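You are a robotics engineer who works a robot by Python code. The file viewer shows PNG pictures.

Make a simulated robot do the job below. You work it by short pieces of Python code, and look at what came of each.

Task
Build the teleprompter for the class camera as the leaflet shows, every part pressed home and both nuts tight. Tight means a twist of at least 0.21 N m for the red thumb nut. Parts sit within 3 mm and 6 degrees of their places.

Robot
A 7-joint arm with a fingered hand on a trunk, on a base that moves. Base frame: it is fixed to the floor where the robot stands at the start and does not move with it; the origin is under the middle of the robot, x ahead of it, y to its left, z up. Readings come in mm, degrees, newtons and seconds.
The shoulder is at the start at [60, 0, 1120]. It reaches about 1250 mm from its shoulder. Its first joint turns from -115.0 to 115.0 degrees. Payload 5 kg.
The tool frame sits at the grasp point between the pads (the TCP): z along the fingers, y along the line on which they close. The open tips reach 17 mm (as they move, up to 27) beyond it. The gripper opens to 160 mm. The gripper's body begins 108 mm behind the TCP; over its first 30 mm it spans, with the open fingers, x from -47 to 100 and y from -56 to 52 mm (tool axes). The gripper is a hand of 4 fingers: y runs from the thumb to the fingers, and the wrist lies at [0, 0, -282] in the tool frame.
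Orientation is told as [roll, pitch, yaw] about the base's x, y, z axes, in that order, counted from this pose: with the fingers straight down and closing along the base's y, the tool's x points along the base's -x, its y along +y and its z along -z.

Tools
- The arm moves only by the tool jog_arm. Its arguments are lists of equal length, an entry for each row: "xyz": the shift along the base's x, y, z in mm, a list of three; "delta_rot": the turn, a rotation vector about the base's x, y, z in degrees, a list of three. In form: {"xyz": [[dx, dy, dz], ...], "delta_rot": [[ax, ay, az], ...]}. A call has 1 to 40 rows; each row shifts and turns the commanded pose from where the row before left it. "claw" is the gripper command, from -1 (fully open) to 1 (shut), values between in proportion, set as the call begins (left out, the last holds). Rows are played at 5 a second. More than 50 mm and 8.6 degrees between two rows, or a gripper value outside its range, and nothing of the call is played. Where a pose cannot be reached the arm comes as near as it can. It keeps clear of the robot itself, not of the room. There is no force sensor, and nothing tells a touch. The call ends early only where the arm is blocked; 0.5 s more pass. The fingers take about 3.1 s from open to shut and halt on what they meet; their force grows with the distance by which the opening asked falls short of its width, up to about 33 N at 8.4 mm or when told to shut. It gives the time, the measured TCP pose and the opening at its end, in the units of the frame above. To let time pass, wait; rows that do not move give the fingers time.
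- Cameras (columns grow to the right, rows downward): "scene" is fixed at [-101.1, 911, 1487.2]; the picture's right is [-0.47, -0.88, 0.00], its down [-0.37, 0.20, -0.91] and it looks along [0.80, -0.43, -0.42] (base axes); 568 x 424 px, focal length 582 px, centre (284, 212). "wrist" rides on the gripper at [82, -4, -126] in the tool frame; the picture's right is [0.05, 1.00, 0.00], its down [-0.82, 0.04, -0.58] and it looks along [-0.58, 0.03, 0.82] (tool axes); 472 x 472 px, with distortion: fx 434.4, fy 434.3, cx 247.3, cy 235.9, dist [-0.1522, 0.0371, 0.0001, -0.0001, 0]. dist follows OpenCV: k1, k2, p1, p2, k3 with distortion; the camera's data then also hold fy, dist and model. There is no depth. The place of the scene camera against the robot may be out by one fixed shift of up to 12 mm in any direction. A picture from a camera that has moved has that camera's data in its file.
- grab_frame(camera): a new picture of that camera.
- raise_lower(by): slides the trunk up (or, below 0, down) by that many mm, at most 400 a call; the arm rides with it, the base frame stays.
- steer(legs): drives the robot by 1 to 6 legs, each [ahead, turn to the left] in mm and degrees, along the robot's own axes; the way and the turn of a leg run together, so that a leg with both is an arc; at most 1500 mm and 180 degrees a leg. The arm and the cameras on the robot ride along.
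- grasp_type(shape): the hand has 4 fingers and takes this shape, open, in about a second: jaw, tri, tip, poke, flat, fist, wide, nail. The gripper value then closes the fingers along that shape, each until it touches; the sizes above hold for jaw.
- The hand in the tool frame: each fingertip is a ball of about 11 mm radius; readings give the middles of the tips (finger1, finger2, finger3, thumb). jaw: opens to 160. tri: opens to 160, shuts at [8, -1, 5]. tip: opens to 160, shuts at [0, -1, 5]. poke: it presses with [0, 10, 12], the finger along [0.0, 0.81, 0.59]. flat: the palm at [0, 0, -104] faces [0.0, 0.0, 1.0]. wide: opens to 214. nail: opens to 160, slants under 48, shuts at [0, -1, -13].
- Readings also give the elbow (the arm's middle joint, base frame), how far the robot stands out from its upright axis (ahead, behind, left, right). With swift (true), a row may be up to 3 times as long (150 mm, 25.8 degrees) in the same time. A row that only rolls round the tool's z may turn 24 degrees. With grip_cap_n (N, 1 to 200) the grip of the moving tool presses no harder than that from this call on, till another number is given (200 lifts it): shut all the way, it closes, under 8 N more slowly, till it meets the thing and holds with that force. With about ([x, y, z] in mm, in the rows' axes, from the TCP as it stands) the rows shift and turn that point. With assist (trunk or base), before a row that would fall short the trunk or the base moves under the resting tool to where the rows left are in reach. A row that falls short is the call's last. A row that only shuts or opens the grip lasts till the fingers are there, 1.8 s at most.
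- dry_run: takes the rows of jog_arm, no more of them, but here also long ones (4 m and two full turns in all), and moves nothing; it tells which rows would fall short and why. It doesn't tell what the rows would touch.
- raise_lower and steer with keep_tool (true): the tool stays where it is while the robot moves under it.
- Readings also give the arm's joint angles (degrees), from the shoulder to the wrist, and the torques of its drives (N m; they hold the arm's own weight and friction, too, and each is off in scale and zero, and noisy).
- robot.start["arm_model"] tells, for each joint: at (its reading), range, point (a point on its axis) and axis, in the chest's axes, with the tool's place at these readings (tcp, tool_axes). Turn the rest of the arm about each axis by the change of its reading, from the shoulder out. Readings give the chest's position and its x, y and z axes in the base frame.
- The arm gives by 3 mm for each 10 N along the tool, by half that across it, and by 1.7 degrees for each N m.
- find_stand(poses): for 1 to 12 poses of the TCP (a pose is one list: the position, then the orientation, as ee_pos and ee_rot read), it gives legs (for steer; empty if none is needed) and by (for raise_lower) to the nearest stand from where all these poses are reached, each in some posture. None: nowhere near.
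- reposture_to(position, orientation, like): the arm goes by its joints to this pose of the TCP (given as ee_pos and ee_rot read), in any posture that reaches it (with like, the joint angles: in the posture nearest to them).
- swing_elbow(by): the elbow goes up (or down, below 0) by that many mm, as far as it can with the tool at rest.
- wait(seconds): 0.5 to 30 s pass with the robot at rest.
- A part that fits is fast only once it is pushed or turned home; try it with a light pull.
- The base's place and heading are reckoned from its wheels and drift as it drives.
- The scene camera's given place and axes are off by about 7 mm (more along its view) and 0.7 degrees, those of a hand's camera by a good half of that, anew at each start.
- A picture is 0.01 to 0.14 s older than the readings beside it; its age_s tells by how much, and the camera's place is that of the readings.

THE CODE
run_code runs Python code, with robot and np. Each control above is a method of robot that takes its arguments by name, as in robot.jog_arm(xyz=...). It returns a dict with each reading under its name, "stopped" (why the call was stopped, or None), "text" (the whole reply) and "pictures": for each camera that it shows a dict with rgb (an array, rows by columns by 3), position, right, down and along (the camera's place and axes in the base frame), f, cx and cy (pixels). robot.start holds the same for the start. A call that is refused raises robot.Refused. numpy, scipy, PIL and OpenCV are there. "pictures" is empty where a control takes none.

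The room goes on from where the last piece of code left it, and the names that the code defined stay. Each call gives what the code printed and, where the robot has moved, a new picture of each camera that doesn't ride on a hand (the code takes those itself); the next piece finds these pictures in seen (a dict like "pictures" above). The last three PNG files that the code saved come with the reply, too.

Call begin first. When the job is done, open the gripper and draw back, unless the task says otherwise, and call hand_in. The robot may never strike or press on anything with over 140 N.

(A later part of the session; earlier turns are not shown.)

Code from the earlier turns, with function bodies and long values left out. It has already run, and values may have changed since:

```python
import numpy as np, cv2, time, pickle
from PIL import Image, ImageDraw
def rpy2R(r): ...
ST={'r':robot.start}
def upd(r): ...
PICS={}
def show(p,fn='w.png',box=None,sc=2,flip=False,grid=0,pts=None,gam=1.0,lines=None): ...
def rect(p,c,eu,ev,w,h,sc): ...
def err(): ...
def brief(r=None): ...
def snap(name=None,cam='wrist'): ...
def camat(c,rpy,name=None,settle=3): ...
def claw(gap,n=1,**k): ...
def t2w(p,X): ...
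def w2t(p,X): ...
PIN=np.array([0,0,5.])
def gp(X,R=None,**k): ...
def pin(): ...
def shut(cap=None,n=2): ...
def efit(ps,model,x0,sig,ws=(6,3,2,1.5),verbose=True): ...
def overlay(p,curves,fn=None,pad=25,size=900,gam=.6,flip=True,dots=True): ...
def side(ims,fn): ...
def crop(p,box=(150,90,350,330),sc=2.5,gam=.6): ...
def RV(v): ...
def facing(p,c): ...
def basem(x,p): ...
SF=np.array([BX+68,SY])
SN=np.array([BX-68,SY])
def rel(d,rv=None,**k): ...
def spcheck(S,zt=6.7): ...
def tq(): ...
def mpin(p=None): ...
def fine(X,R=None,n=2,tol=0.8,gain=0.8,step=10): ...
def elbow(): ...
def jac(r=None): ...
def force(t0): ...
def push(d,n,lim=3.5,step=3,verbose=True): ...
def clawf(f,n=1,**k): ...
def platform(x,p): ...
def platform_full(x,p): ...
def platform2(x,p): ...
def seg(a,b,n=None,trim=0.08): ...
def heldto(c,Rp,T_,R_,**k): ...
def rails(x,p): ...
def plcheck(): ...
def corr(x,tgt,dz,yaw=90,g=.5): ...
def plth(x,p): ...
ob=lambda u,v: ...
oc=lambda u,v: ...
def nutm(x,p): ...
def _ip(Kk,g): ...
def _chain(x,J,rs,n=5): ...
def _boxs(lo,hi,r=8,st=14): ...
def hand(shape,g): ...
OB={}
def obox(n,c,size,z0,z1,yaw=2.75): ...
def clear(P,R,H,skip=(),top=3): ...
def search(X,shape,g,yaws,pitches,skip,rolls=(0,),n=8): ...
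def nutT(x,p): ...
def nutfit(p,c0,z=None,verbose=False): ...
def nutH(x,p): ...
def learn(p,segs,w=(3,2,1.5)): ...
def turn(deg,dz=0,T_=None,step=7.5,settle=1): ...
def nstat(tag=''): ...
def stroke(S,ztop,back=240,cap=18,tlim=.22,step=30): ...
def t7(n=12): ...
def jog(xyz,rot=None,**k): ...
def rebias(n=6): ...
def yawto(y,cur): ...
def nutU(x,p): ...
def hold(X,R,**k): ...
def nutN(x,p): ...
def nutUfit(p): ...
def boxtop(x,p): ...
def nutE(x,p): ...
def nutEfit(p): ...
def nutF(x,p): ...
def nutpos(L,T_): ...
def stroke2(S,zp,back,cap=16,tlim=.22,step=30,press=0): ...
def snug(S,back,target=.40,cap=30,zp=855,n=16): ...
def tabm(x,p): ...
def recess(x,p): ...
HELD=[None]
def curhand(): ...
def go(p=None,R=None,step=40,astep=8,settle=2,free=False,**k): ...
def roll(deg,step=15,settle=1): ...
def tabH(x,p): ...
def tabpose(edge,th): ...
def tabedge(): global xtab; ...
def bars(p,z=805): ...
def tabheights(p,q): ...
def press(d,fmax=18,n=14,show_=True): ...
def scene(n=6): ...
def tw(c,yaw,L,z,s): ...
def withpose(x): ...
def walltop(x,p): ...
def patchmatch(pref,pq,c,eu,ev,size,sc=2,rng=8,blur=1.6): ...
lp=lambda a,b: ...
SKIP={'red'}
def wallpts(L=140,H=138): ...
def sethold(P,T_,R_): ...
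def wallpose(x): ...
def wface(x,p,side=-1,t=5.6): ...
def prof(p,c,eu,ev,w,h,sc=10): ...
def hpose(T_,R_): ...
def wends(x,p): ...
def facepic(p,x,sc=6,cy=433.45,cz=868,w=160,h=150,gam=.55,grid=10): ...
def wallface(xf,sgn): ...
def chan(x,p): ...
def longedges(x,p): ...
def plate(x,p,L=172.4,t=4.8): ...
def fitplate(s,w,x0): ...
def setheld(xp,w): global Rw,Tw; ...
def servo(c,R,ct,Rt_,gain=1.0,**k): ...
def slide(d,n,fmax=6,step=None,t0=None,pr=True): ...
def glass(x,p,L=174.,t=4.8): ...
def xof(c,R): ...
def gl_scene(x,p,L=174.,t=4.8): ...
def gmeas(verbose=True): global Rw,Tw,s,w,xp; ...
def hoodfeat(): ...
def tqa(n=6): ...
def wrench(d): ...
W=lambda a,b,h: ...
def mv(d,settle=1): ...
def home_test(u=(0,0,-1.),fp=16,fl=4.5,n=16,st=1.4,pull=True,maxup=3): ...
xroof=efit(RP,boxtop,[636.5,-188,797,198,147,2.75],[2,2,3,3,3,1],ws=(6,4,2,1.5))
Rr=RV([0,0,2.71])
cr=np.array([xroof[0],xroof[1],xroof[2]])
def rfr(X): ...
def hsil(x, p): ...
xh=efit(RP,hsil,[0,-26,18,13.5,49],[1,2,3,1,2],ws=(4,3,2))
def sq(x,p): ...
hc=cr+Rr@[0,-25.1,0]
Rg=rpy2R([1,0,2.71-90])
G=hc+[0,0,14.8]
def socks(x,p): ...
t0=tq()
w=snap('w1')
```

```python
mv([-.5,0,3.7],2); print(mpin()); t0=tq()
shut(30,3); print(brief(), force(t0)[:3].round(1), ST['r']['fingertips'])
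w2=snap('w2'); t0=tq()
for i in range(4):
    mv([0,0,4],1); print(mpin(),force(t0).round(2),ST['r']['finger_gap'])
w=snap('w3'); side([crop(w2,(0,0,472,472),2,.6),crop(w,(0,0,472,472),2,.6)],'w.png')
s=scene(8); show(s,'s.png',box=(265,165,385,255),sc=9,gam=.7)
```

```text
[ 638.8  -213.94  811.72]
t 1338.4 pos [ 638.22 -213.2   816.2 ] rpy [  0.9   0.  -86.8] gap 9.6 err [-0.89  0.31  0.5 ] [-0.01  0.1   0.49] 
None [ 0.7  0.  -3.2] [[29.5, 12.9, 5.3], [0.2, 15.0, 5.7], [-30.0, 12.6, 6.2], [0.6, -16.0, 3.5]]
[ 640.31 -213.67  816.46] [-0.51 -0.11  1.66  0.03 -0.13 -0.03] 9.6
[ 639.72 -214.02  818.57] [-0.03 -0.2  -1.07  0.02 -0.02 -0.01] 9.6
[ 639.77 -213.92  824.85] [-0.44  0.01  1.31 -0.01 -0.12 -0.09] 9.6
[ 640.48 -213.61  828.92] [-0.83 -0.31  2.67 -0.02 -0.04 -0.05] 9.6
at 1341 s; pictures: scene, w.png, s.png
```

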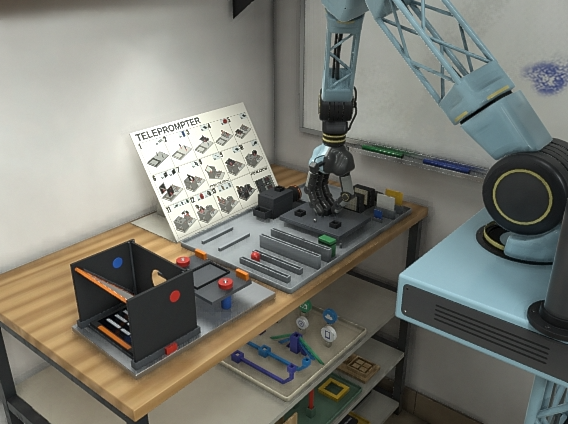

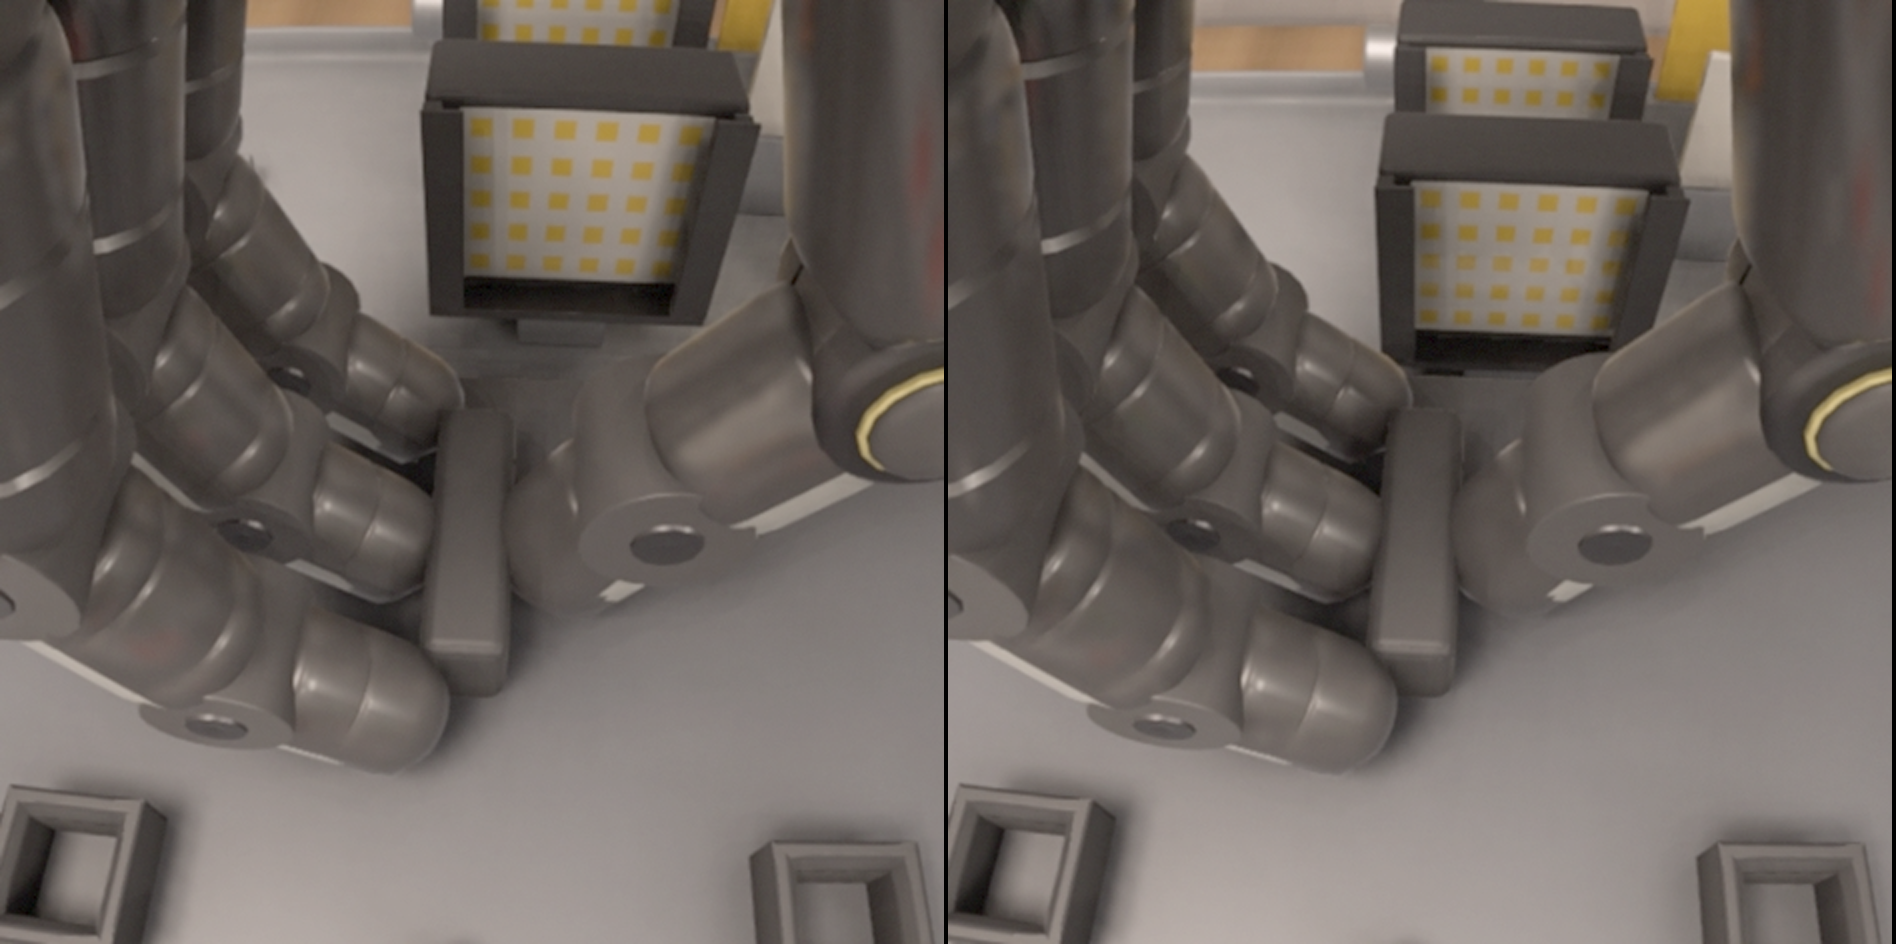

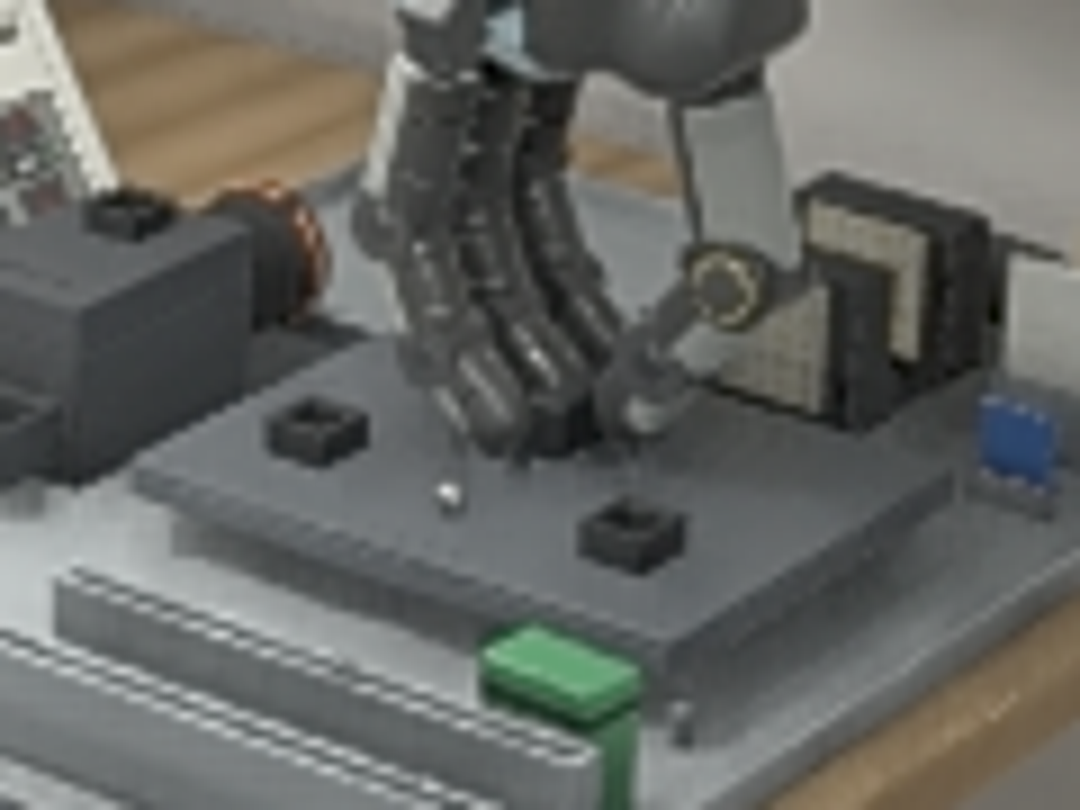

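```python
Rw=w2['Rt'].T@Rr; Tw=np.ravel(w2t(w2,cr)); print(Tw)
sethold([[a,b,-6,6] for a in np.linspace(-92,92,9) for b in np.linspace(-68,68,7)],Tw,Rw)
for k in ('roof','roofH','sock1','sock2','pin'): OB.pop(k)
SKIP.clear()
rel([0,5,60],step=15); rel([0,30,110],step=25,settle=0)
HC=np.array([608.35,433.45,0])
heldto(HC+[0,0,995],np.eye(3),Tw,Rw,step=30,settle=0); heldto(HC+[0,0,962],np.eye(3),Tw,Rw,step=12,settle=3)
print(hpose(Tw,Rw))
def roofm(x,p):
    c,R=wallpose(x); W=lambda a,b,z=0:c+R@np.array([a*98,b*74,-z])
    if p['cam']=='scene':
        return [seg(W(1,-1),W(1,-.3),10),seg(W(1,.3),W(1,1),10),seg(W(1,-1),W(.8,-1),4),seg(W(-.3,-1),W(-1,-1),12),seg(W(-1,-1),W(-1,1),16),seg(W(-1,1),W(1,1),20),seg(W(-1,-1,x[6]),W(-1,1,x[6]),16),seg(W(-1,1,x[6]),W(1,1,x[6]),20),seg(W(1,1),W(1,1,x[6]),3,.2),seg(W(-1,-1),W(-1,-1,x[6]),3,.2)]
    C=[]
    for sx in (-58.1,58.1):
        S=lambda a,b:c+R@np.array([sx+a*11.2,34.8+b*11.2,12.5])
        C+=[seg(S(-1,-1),S(1,-1),8,.15),seg(S(1,-1),S(1,1),8,.15),seg(S(-1,1),S(-1,-1),8,.15)]
    return C+[seg(W(-.2,-1),W(0,-1),10)]
s=scene(8); w=snap('w5'); x0=np.r_[xof(np.ravel(t2w(w,Tw)),w['Rt']@Rw),10]
overlay(s,roofm(x0,s),'s.png',size=1100); overlay(w,roofm(x0,w),'w.png',size=1000)
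```

```text
[25.27  0.21 19.14]
(array([608.63, 434.94, 962.97]), array([-0.12,  0.09,  0.28]))
at 1350 s; pictures: scene, s.png, w.png
```

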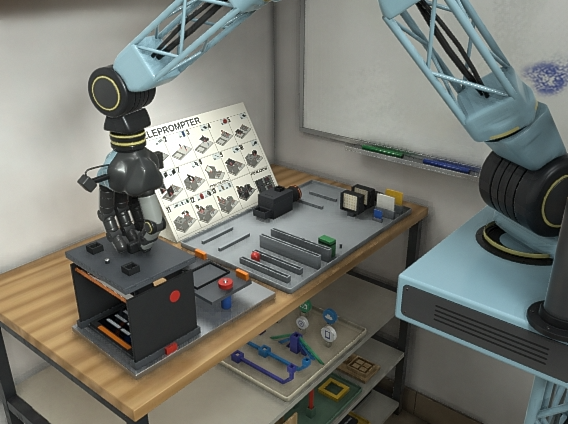

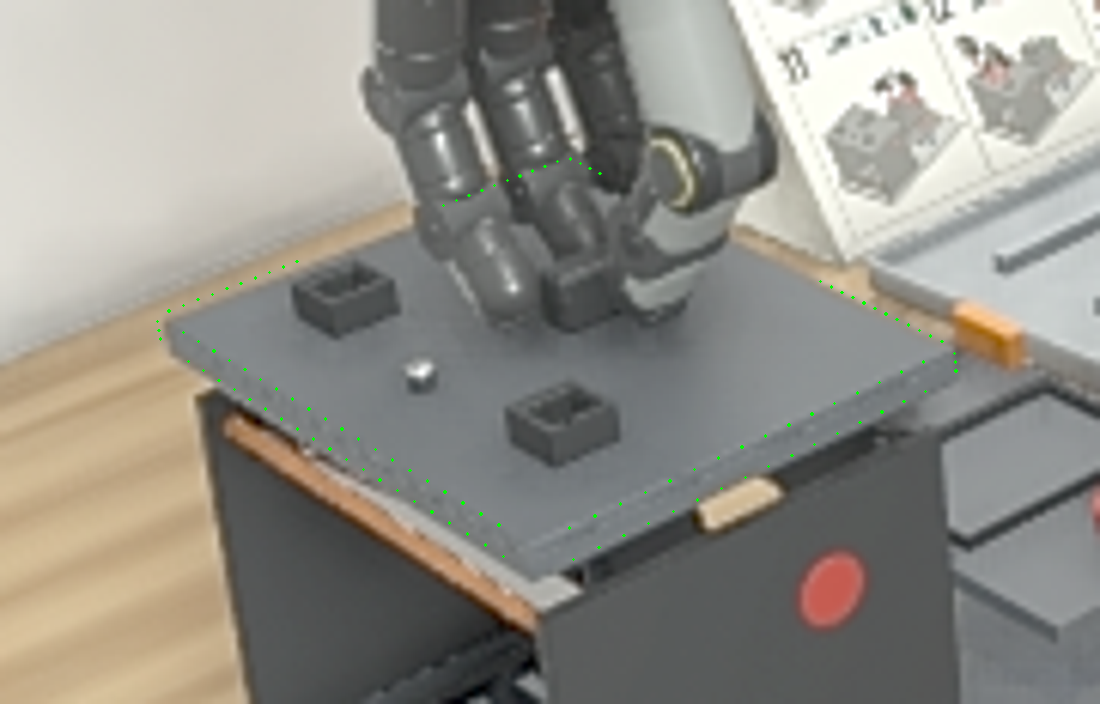

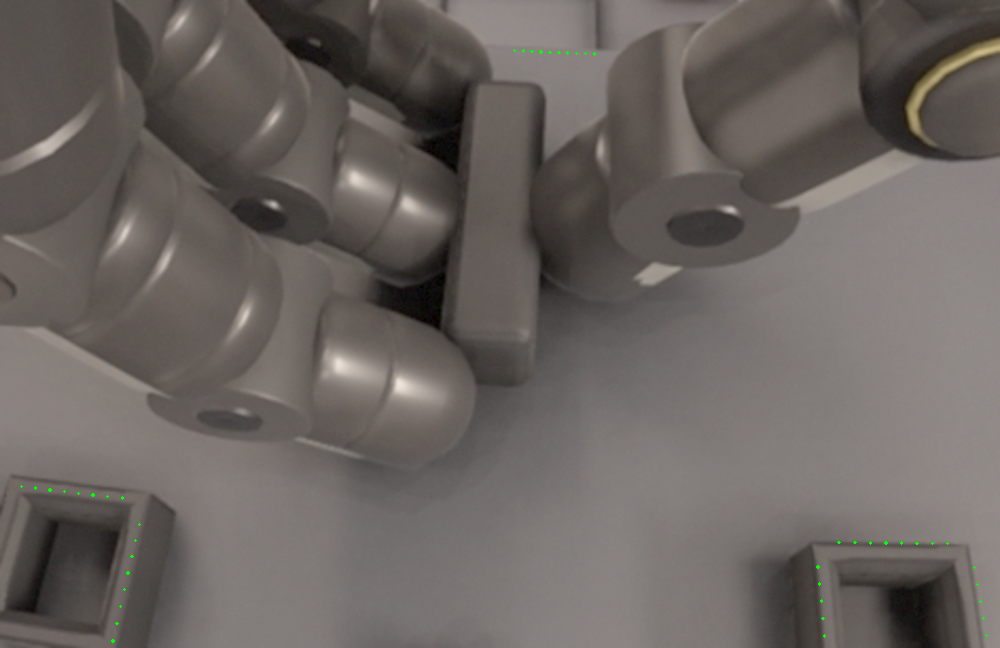

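```python
def roofm(x,p):
    c,R=wallpose(x); W=lambda a,b,z=0:c+R@np.array([a*98,b*74,-z])
    if p['cam']=='scene':
        return [seg(W(1,.1),W(1,1),14),seg(W(-.3,-1),W(-1,-1),12),seg(W(-1,-1),W(-1,1),16),seg(W(-1,1),W(1,1),20),seg(W(-1,-1,x[6]),W(-1,1,x[6]),16),seg(W(-1,1,x[6]),W(1,1,x[6]),20),seg(W(1,1),W(1,1,x[6]),3,.2),seg(W(-1,-1),W(-1,-1,x[6]),3,.2)]
    C=[]
    for sx in (-58.1,58.1):
        S=lambda a,b:c+R@np.array([sx+a*11.2,34.8+b*11.2,12.5])
        C+=[seg(S(-1,-1),S(1,-1),8,.15),seg(S(1,-1),S(1,1),8,.15),seg(S(-1,1),S(-1,-1),8,.15)]
    return C+[seg(W(-.2,-1),W(0,-1),10)]
xp=efit([s,w],roofm,x0,[2,2,2,1,1,1,1],ws=(5,3,2,1.5)); setheld(xp,w)
xs=efit([s],roofm,xp,[1,1,1,.3,.3,.3,.1],ws=(2,1.5))
servo(*wallpose(xp),HC+[0,0,950],np.eye(3))
s=scene(8); w=snap('w5'); x0=np.r_[xof(np.ravel(t2w(w,Tw)),w['Rt']@Rw),xp[6]]; print(x0)
xp=efit([s,w],roofm,x0,[2,2,2,1,1,1,.2],ws=(3,2,1.5)); xs=efit([s],roofm,xp,[1,1,1,.3,.3,.3,.1],ws=(2,1.5))
overlay(s,roofm(xs,s),'s.png',size=1100)
```

```text
fit [607.52 433.37 962.35  -0.56  -0.9    0.76  11.82] med|res| 0.21 px, n 145/162
held [24.13 -0.46 20.08] [179.24  -1.43  91.38]
fit [607.97 434.12 961.96  -0.58  -0.64   0.86  11.79] med|res| 0.18 px, n 102/104
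[608.68 433.79 949.46  -0.12  -0.21   0.05  11.82]
fit [608.7  433.8  949.47  -0.13  -0.2    0.13  11.63] med|res| 0.23 px, n 146/162
fit [608.35 435.81 949.89  -1.17  -1.28   0.07  11.63] med|res| 0.17 px, n 96/104
at 1351 s; pictures: scene, s.png
```

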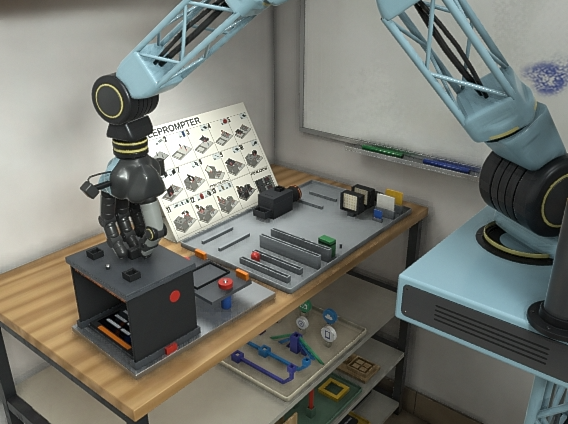

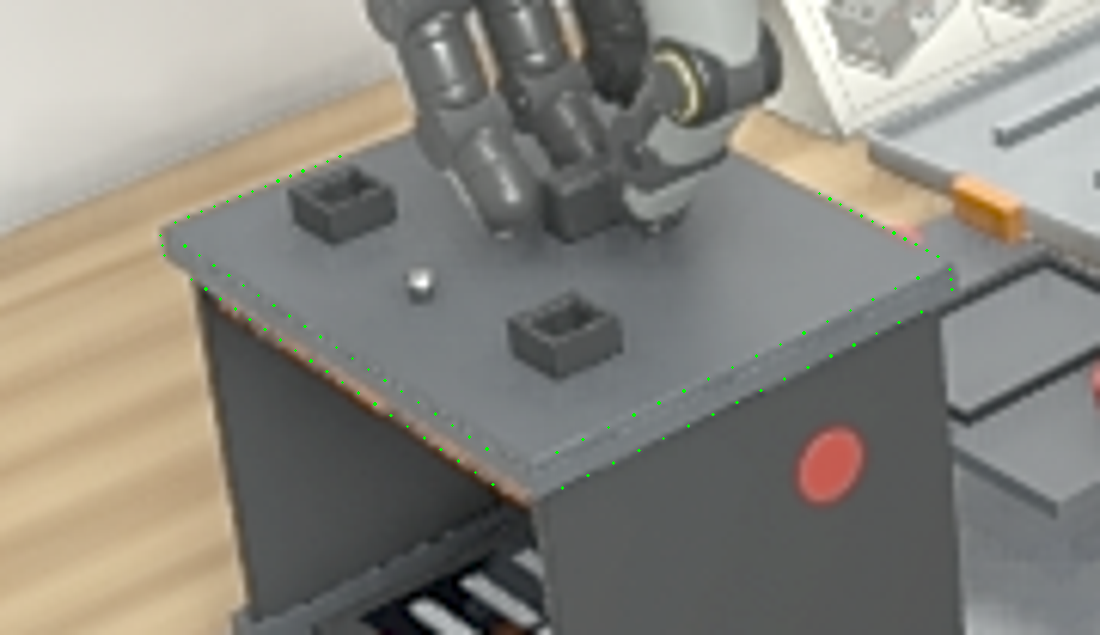

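```python
rel([-.2,-.4,0],free=True,settle=0)
t0=tq()
for i in range(12):
    mv([0,0,-1.3]); f=force(t0); print(hpose(Tw,Rw)[0].round(1),f.round(2))
    if f[2]>6: break
s=scene(8); overlay(s,roofm([608.35,433.45,938.6,0,0,0,11.6],s),'s.png',size=1100)
```

```text
[608.6 433.3 947.7] [-0.17 -0.21  0.72 -0.04  0.07 -0.05]
[608.4 433.7 948.1] [-0.2   0.05  0.46 -0.05  0.02  0.06]
[608.3 433.6 943.3] [ 0.27 -0.33  0.05 -0.03  0.08 -0.04]
[608.8 434.2 943.3] [-0.39 -0.18  0.31 -0.01  0.04  0.03]
[608.1 433.6 942. ] [ 0.15  0.48  1.34 -0.11  0.05 -0.04]
[607.9 434.1 942.1] [ 0.21 -0.19 -1.01  0.17  0.06  0.05]
[607.2 434.5 939.4] [ 0.47  0.9   0.49 -0.03  0.11  0.02]
[607.7 434.5 939. ] [-1.59  1.2  -0.4   0.06  0.05  0.12]
[608.9 434.6 937.6] [-3.83  1.86  3.11 -0.04  0.05  0.01]
[608.9 434.6 937.6] [-3.08  1.59  4.57  0.08  0.15  0.02]
[608.9 434.6 937.5] [-3.42  1.8   7.45 -0.01  0.19  0.04]
at 1357 s; pictures: scene, s.png
```

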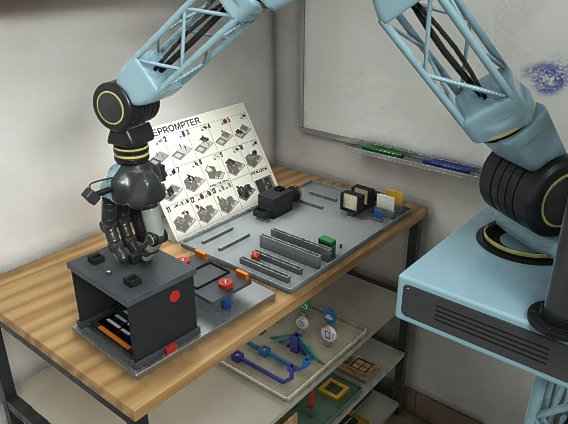

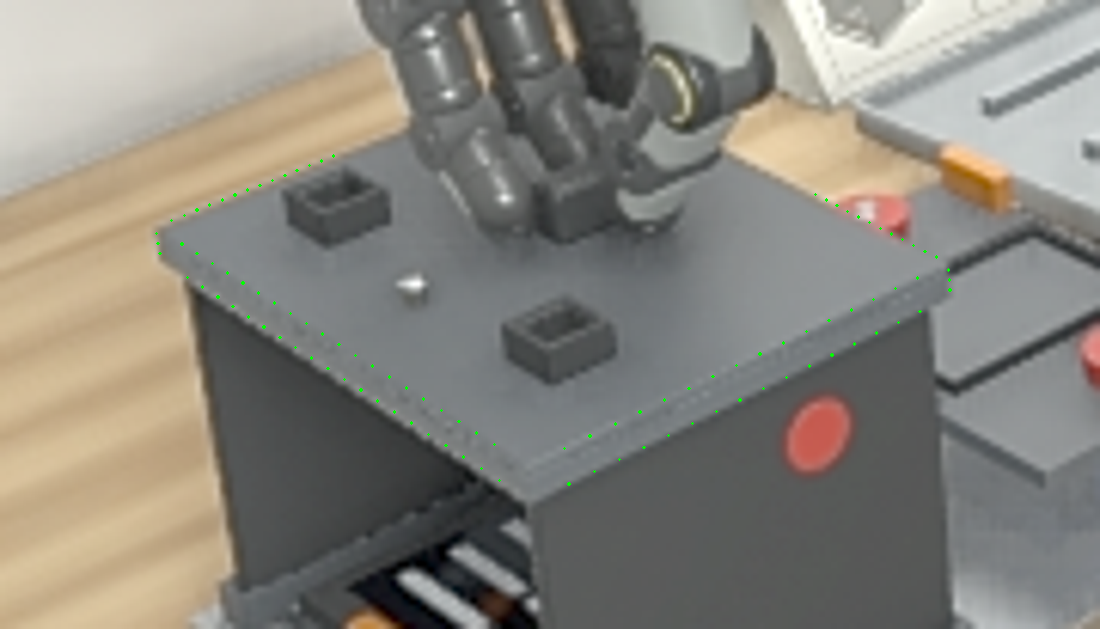

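```python
mv([-.5,.3,2.6]); print(force(t0)[:3])
t1=home_test(fp=22,fl=5)
print(hpose(Tw,Rw),err(),force(t0)[:3])
```

```text
[-3.38  2.05  3.08]
press [(0.0, 1.5), (0.1, 4.9), (0.1, 9.7), (0.2, 12.7), (0.2, 18.3), (0.4, 20.6), (0.4, 22.6)]
pull [(-0.0, 20.5), (-0.0, 18.3), (-0.1, 12.4), (-0.1, 8.9), (-1.0, 3.2), (-1.1, 3.2), (-1.1, -0.1), (-1.3, -7.0)]
(array([608.64, 434.46, 937.72]), array([-0.22, -0.06, -0.08])) (array([ 0.92,  2.29, -0.55]), array([-0.31,  0.07,  0.21])) [ 1.2   5.32 -3.92]
at 1366 s; pictures: scene
```

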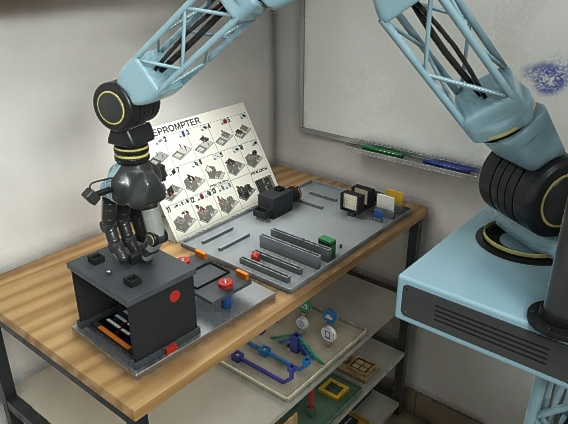

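```python
mv([0,0.6,1.4]); print(hpose(Tw,Rw)[0],force(t0)[:3])
mv([0,0,-3]); mv([0,0,-3]); print(hpose(Tw,Rw)[0],force(t0)[:3]); mv([0,0,3.3]); print(force(t0)[:3])
claw(30,4); HELD[0]=None; rel([0,0,45],free=True,step=15)
RC=np.array([608.4,433.5,938.2])
obox('roof',RC,(196,148),926.6,938.2,0); obox('roofH',RC+[0,-25.1,0],(13,50),938,957.5,0)
obox('sockF',RC+[58.1,34.8,0],(22.4,22.4),938,950.7,0); obox('sockN',RC+[-58.1,34.8,0],(22.4,22.4),938,950.7,0); obox('pin',RC+[0,45,0],(7,7),938,947,0)
gp([608,440,1050],[0,0,-90]); claw(150,6)
camat([608,540,1160],[0,0,-90],'Q0'); camat([608,470,1160],[0,0,-90],'Q1')
camat([608,345,1130],[0,0,-90],'Q2')
side([crop(PICS[k],(0,0,472,472),1.4,.6) for k in ['Q0','Q1','Q2']],'w.png')
```

```text
[608.71 434.65 937.82] [-0.58  0.11 -6.14]
[608.71 434.65 937.52] [-1.52 -1.68  8.24]
[-0.79 -1.75  3.06]
at 1380 s; pictures: scene, w.png
```

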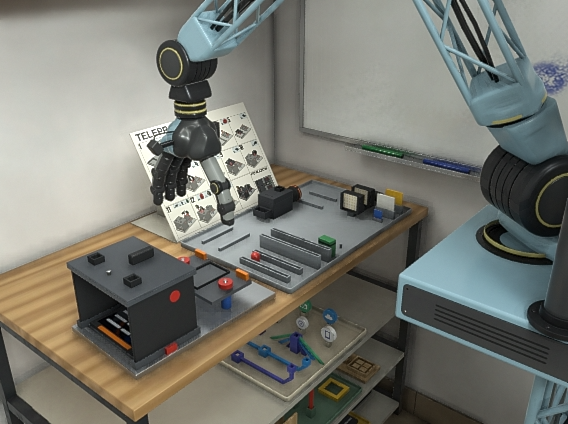

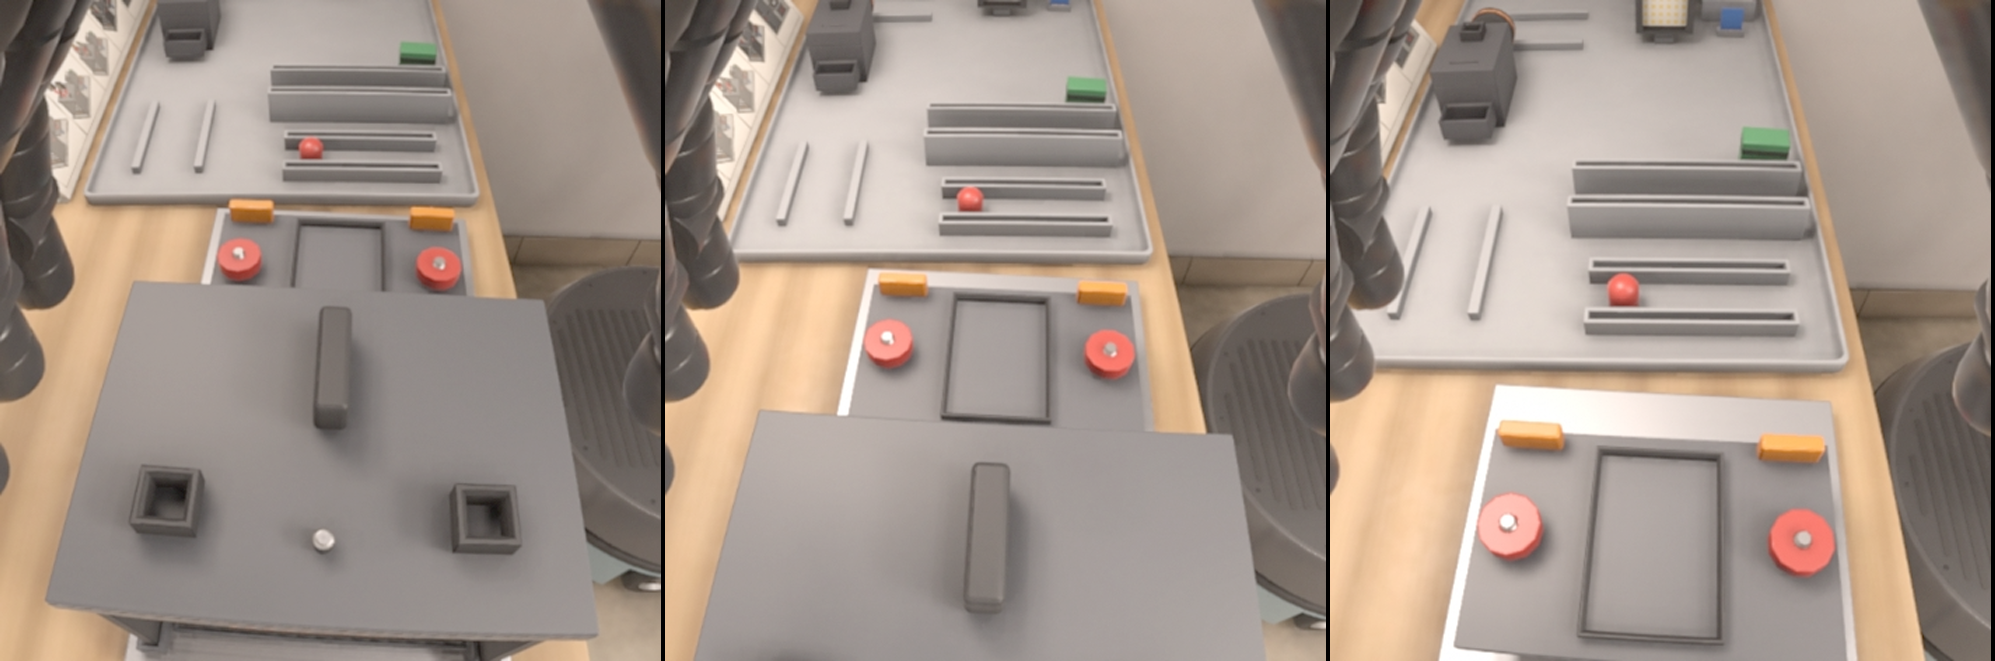

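```python
print(SF,SN)
for S,nm in ((SF,'nutF'),(SN,'nutN')):
    for yaw in range(-270,91,30):
        R=rpy2R([0,0,yaw]); X=np.array([S[0],S[1],855.]); print(nm,yaw,clear(X-R@PIN,R,hand('tip',38),{nm,'plat'},2))
```

```text
[676.13 263.33] [540.13 263.33]
nutF -270 [(np.float64(12.7), 'nutN', 'f3idle'), (np.float64(48.8), 'base', 'f2')]
nutF -240 [(np.float64(13.2), 'nutN', 'f3idle'), (np.float64(41.9), 'roof', 'body')]
nutF -210 [(np.float64(25.2), 'roof', 'thumb'), (np.float64(28.0), 'blue', 'thumb')]
nutF -180 [(np.float64(16.9), 'roof', 'thumb'), (np.float64(21.7), 'blue', 'thumb')]
nutF -150 [(np.float64(25.1), 'roof', 'thumb'), (np.float64(35.3), 'back', 'thumb')]
nutF -120 [(np.float64(41.5), 'roof', 'body'), (np.float64(46.9), 'blue', 'body')]
nutF -90 [(np.float64(39.0), 'roof', 'body'), (np.float64(43.7), 'blue', 'body')]
nutF -60 [(np.float64(25.2), 'roof', 'f1idle'), (np.float64(30.5), 'blue', 'f1idle')]
nutF -30 [(np.float64(-13.5), 'blue', 'f1idle'), (np.float64(-3.8), 'back', 'f1idle')]
nutF 0 [(np.float64(-13.6), 'back', 'f1idle'), (np.float64(-8.3), 'blue', 'f3idle')]
nutF 30 [(np.float64(-13.4), 'back', 'f3idle'), (np.float64(-2.6), 'roof', 'f3idle')]
nutF 60 [(np.float64(8.6), 'back', 'f3idle'), (np.float64(13.2), 'nutN', 'f1idle')]
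nutF 90 [(np.float64(12.7), 'nutN', 'f1idle'), (np.float64(48.8), 'base', 'f2')]
nutN -270 [(np.float64(48.8), 'base', 'f2'), (np.float64(54.7), 'roof', 'body')]
nutN -240 [(np.float64(41.9), 'roof', 'body'), (np.float64(48.8), 'base', 'f2')]
nutN -210 [(np.float64(25.1), 'roof', 'thumb'), (np.float64(35.3), 'back', 'thumb')]
nutN -180 [(np.float64(16.9), 'roof', 'thumb'), (np.float64(21.6), 'red', 'thumb')]
nutN -150 [(np.float64(25.2), 'roof', 'thumb'), (np.float64(28.0), 'red', 'thumb')]
nutN -120 [(np.float64(13.2), 'nutF', 'f1idle'), (np.float64(40.6), 'roof', 'body')]
nutN -90 [(np.float64(12.7), 'nutF', 'f3idle'), (np.float64(39.0), 'roof', 'body')]
nutN -60 [(np.float64(8.6), 'back', 'f1idle'), (np.float64(13.2), 'nutF', 'f3idle')]
nutN -30 [(np.float64(-13.4), 'back', 'f1idle'), (np.float64(-2.6), 'roof', 'f1idle')]
nutN 0 [(np.float64(-13.6), 'back', 'f3idle'), (np.float64(-7.8), 'red', 'f1idle')]
nutN 30 [(np.float64(-13.0), 'red', 'f3idle'), (np.float64(-3.4), 'back', 'f3idle')]
nutN 60 [(np.float64(25.5), 'roof', 'f3idle'), (np.float64(30.7), 'red', 'f3idle')]
nutN 90 [(np.float64(48.8), 'base', 'f2'), (np.float64(54.7), 'roof', 'body')]
at 1380 s; pictures: none, as the robot has not moved
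```

```python
gp([676,250,990],[0,0,-100]); upd(robot.grasp_type(shape='tip')); claw(38,8)
SKIP.clear(); SKIP.update({'nutF','plat'})
gp([SF[0],SF[1],885],[0,0,-100]); print(brief(),mpin()); gp([SF[0],SF[1],866]); print(mpin())
ims=snug(SF,2,target=.36); side(ims,'w.png')
```

```text
t 1387.1 pos [676.21 263.77 892.7 ] rpy [ -0.1   0.1 -99.8] gap 38.6 err [0.08 0.44 2.7 ] [0.12 0.08 0.2 ] 
None [676.1  263.02 887.94]
[677.39 263.76 867.71]
[675.51 263.39 860.25] -0.21875
gap 23.0
twist [0.28 0.38] final 0.44625 gap 23.0 (array([-0.61,  0.33,  1.18]), array([0.07, 0.29, 0.8 ]))
free 0.06374999999999997 [   0.    0. -104.]
at 1405 s; pictures: scene, w.png
```

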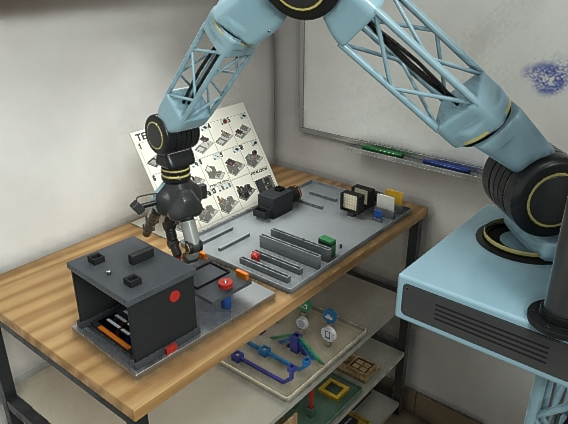

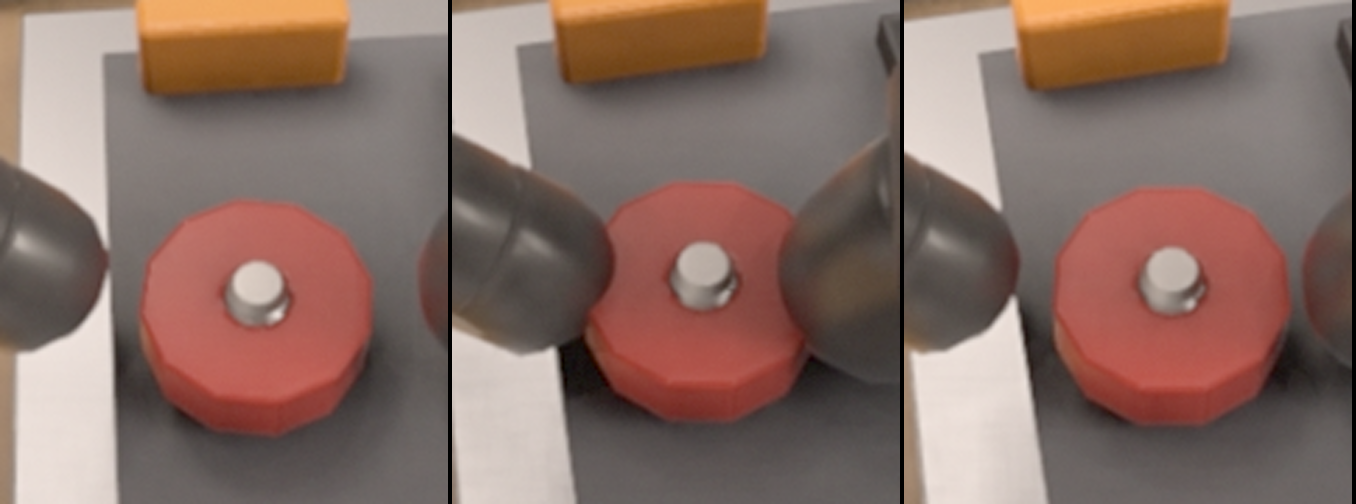

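```python
rel([0,0,60],step=15); SKIP.clear(); gp([700,100,980],[0,0,-90],settle=0); upd(robot.grasp_type(shape='jaw')); claw(150,6)
camat([790,-40,1080],[0,0,-90],'V0'); camat([790,-120,1080],[0,0,-90],'V1')
gp([760,-170,960],[0,0,0]); camat([690,-180,1060],[0,0,0],'V2')
side([crop(PICS[k],(0,0,472,472),1.4,.55) for k in ['V0','V1','V2']],'w.png'); print(brief())
side([crop(PICS[k],(0,0,472,472),2,.9) for k in ['LF1_-195','LF1_-270']],'w2.png')
```

```text
t 1418.0 pos [ 766.82 -177.38  937.2 ] rpy [-0.3 -0.1  0.2] gap 149.0 err [-0.3   1.48  0.72] [-0.3 -0.1  0.2] 
None
at 1418 s; pictures: scene, w.png, w2.png
```

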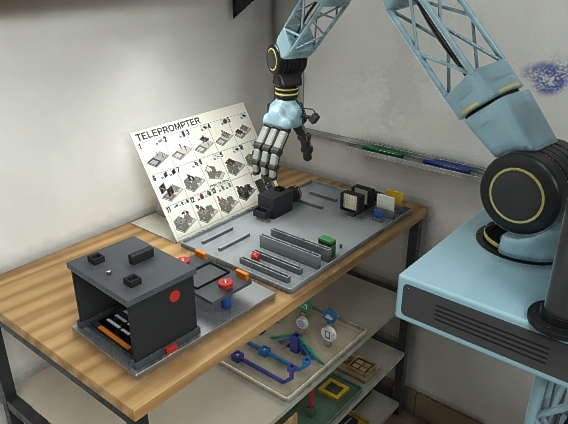

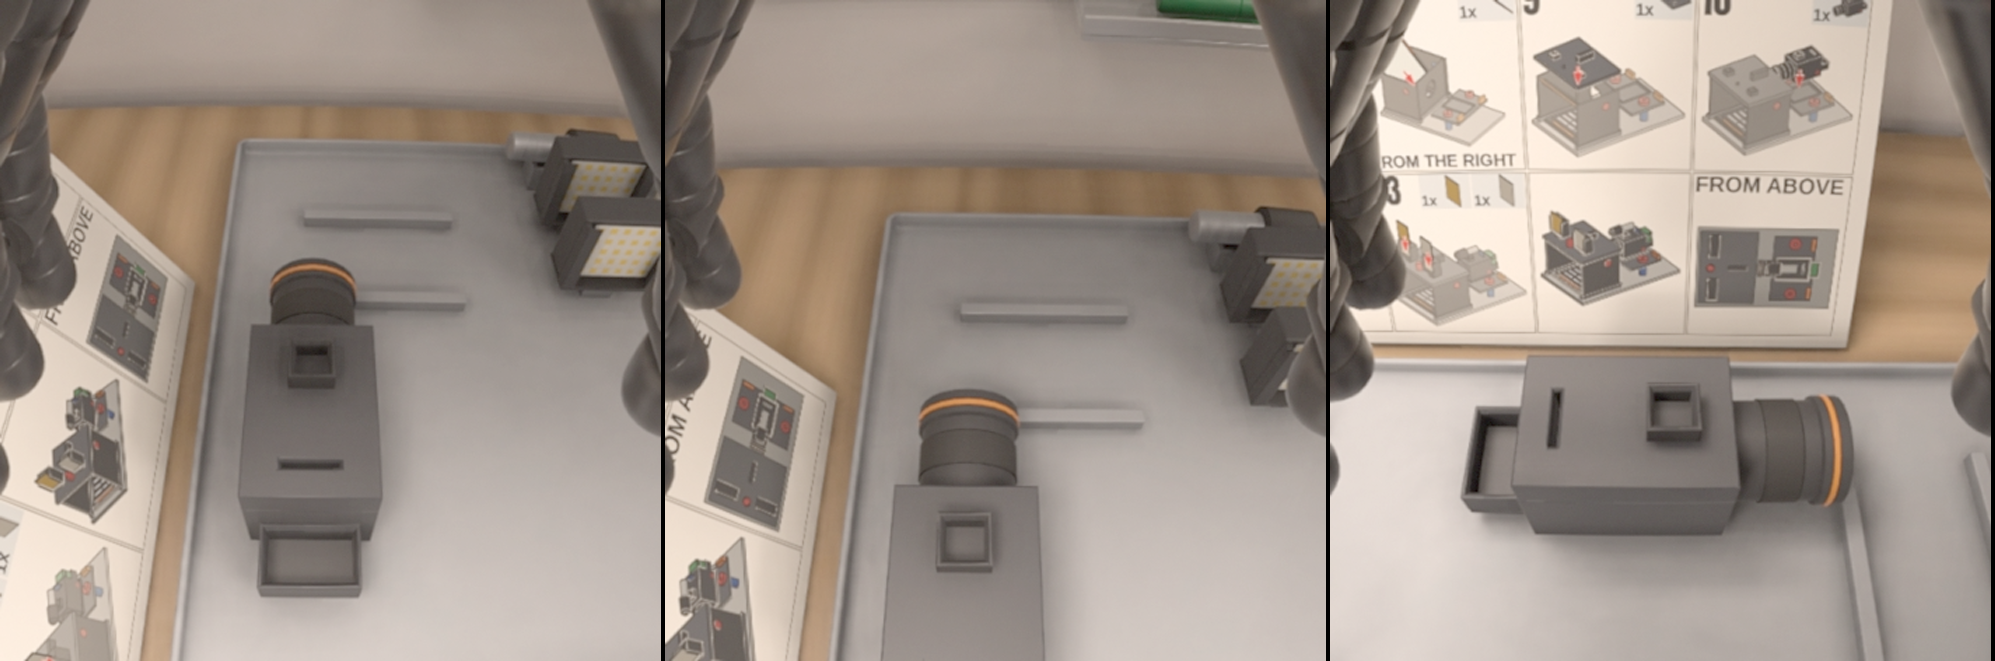

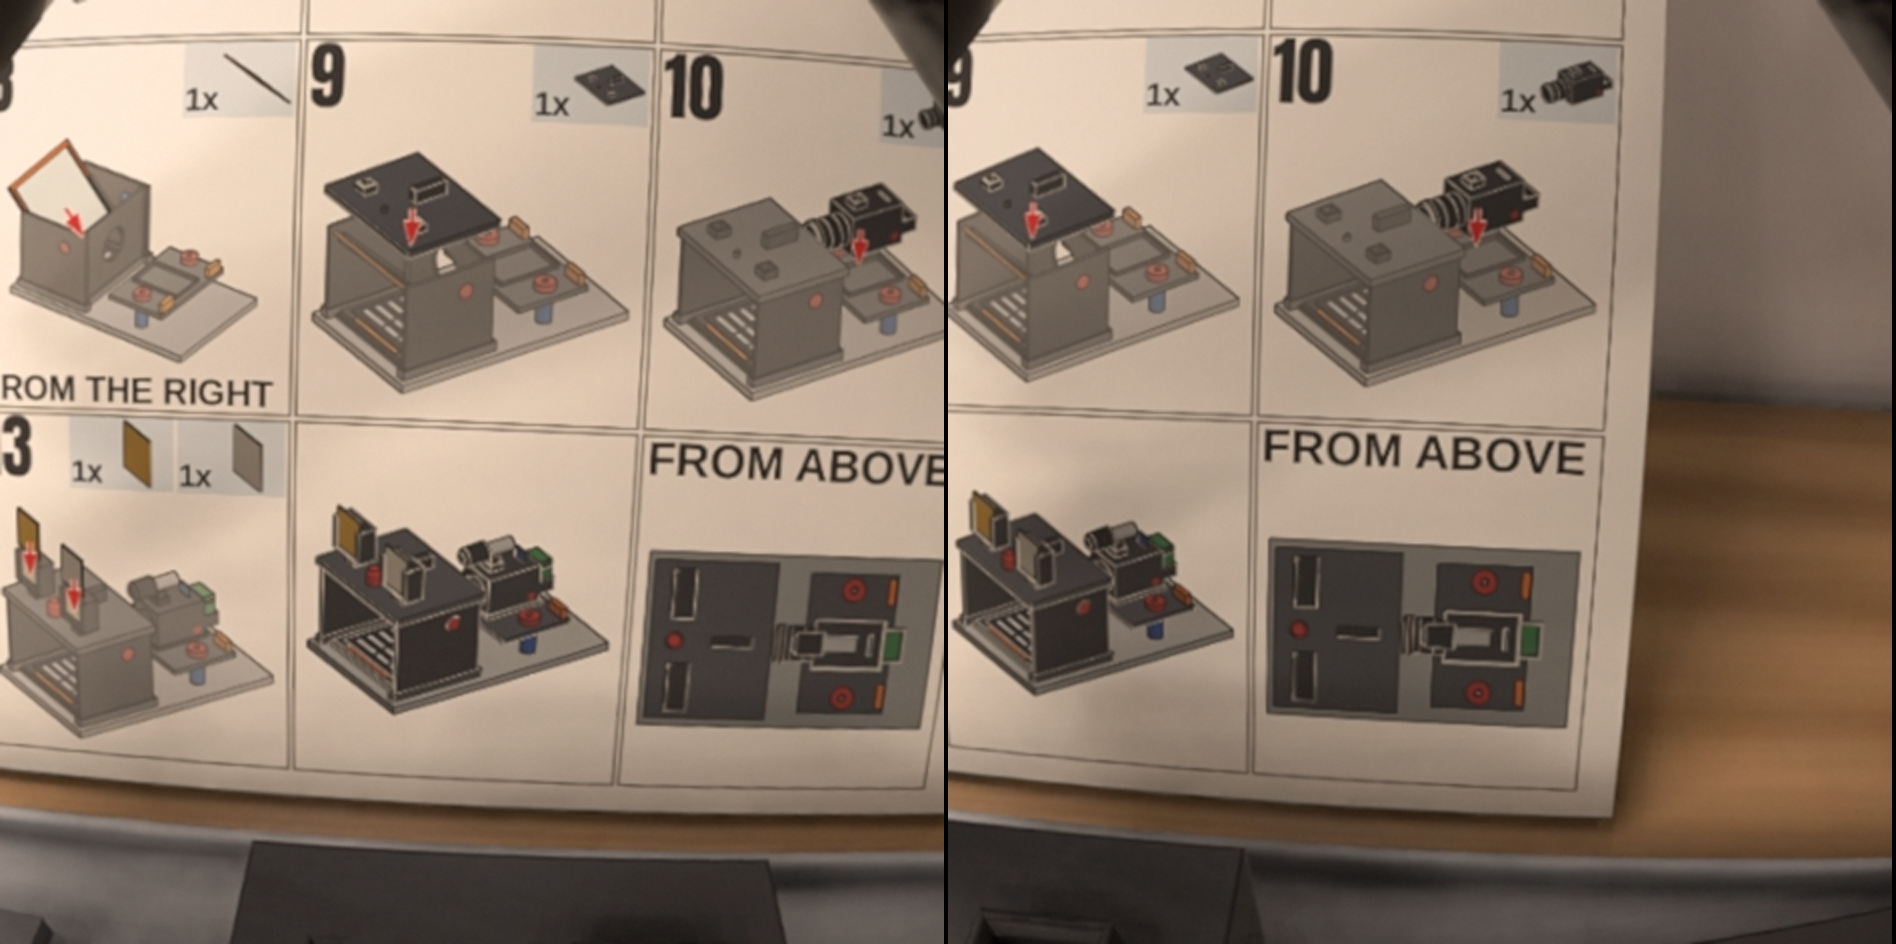

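```python
VP=[PICS[k] for k in ('V0','V1','V2','R0','R1')]
xv=efit(VP,boxtop,[797,-166,846,56,84,2.75],[2,2,3,2,2,1],ws=(6,4,2,1.5))
Rv=RV([0,0,xv[5]]); cv=xv[:3].copy()
def lrect(p,c,R,w,h,sc,ax=(1,0),sg=(-1,-1),off=(0,0,0),gam=.5,grid=10):
    """picture rectified on a plane of the part's frame; ax = axes shown as right, down"""
    eu=R[:,ax[0]]*sg[0]; ev=R[:,ax[1]]*sg[1]; off=np.array(off,float)
    im=rect(p,c+R@off,eu,ev,w,h,sc); I=Image.fromarray((255*(im/255.)**gam).astype(np.uint8)); d=ImageDraw.Draw(I)
    for a in np.arange(-300,300,grid):
        u=(a-off[ax[0]])*sg[0]*sc+w*sc/2; v=(a-off[ax[1]])*sg[1]*sc+h*sc/2
        if 0<u<w*sc: d.line([u,0,u,7],fill=(255,255,0)); d.text((u-8,8),str(int(a)),fill=(255,255,0))
        if 0<v<h*sc: d.line([0,v,7,v],fill=(255,255,0)); d.text((9,v-5),str(int(a)),fill=(255,255,0))
    return np.array(I)
Image.fromarray(np.vstack([lrect(p,cv,Rv,200,80,6,off=(0,-10,0)) for p in VP[:3]])).save('w.png')
Image.fromarray(np.vstack([lrect(p,cv,Rv,200,90,6,ax=(1,2),off=(x,-10,-28)) for p,x in ((PICS['R0'],-28),(PICS['R0'],0),(PICS['V2'],-21))])).save('w2.png')
```

```text
fit [ 798.54 -165.94  846.67   58.15   84.55    3.11] med|res| 0.40 px, n 221/240
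at 1418 s; pictures: w.png, w2.png
```

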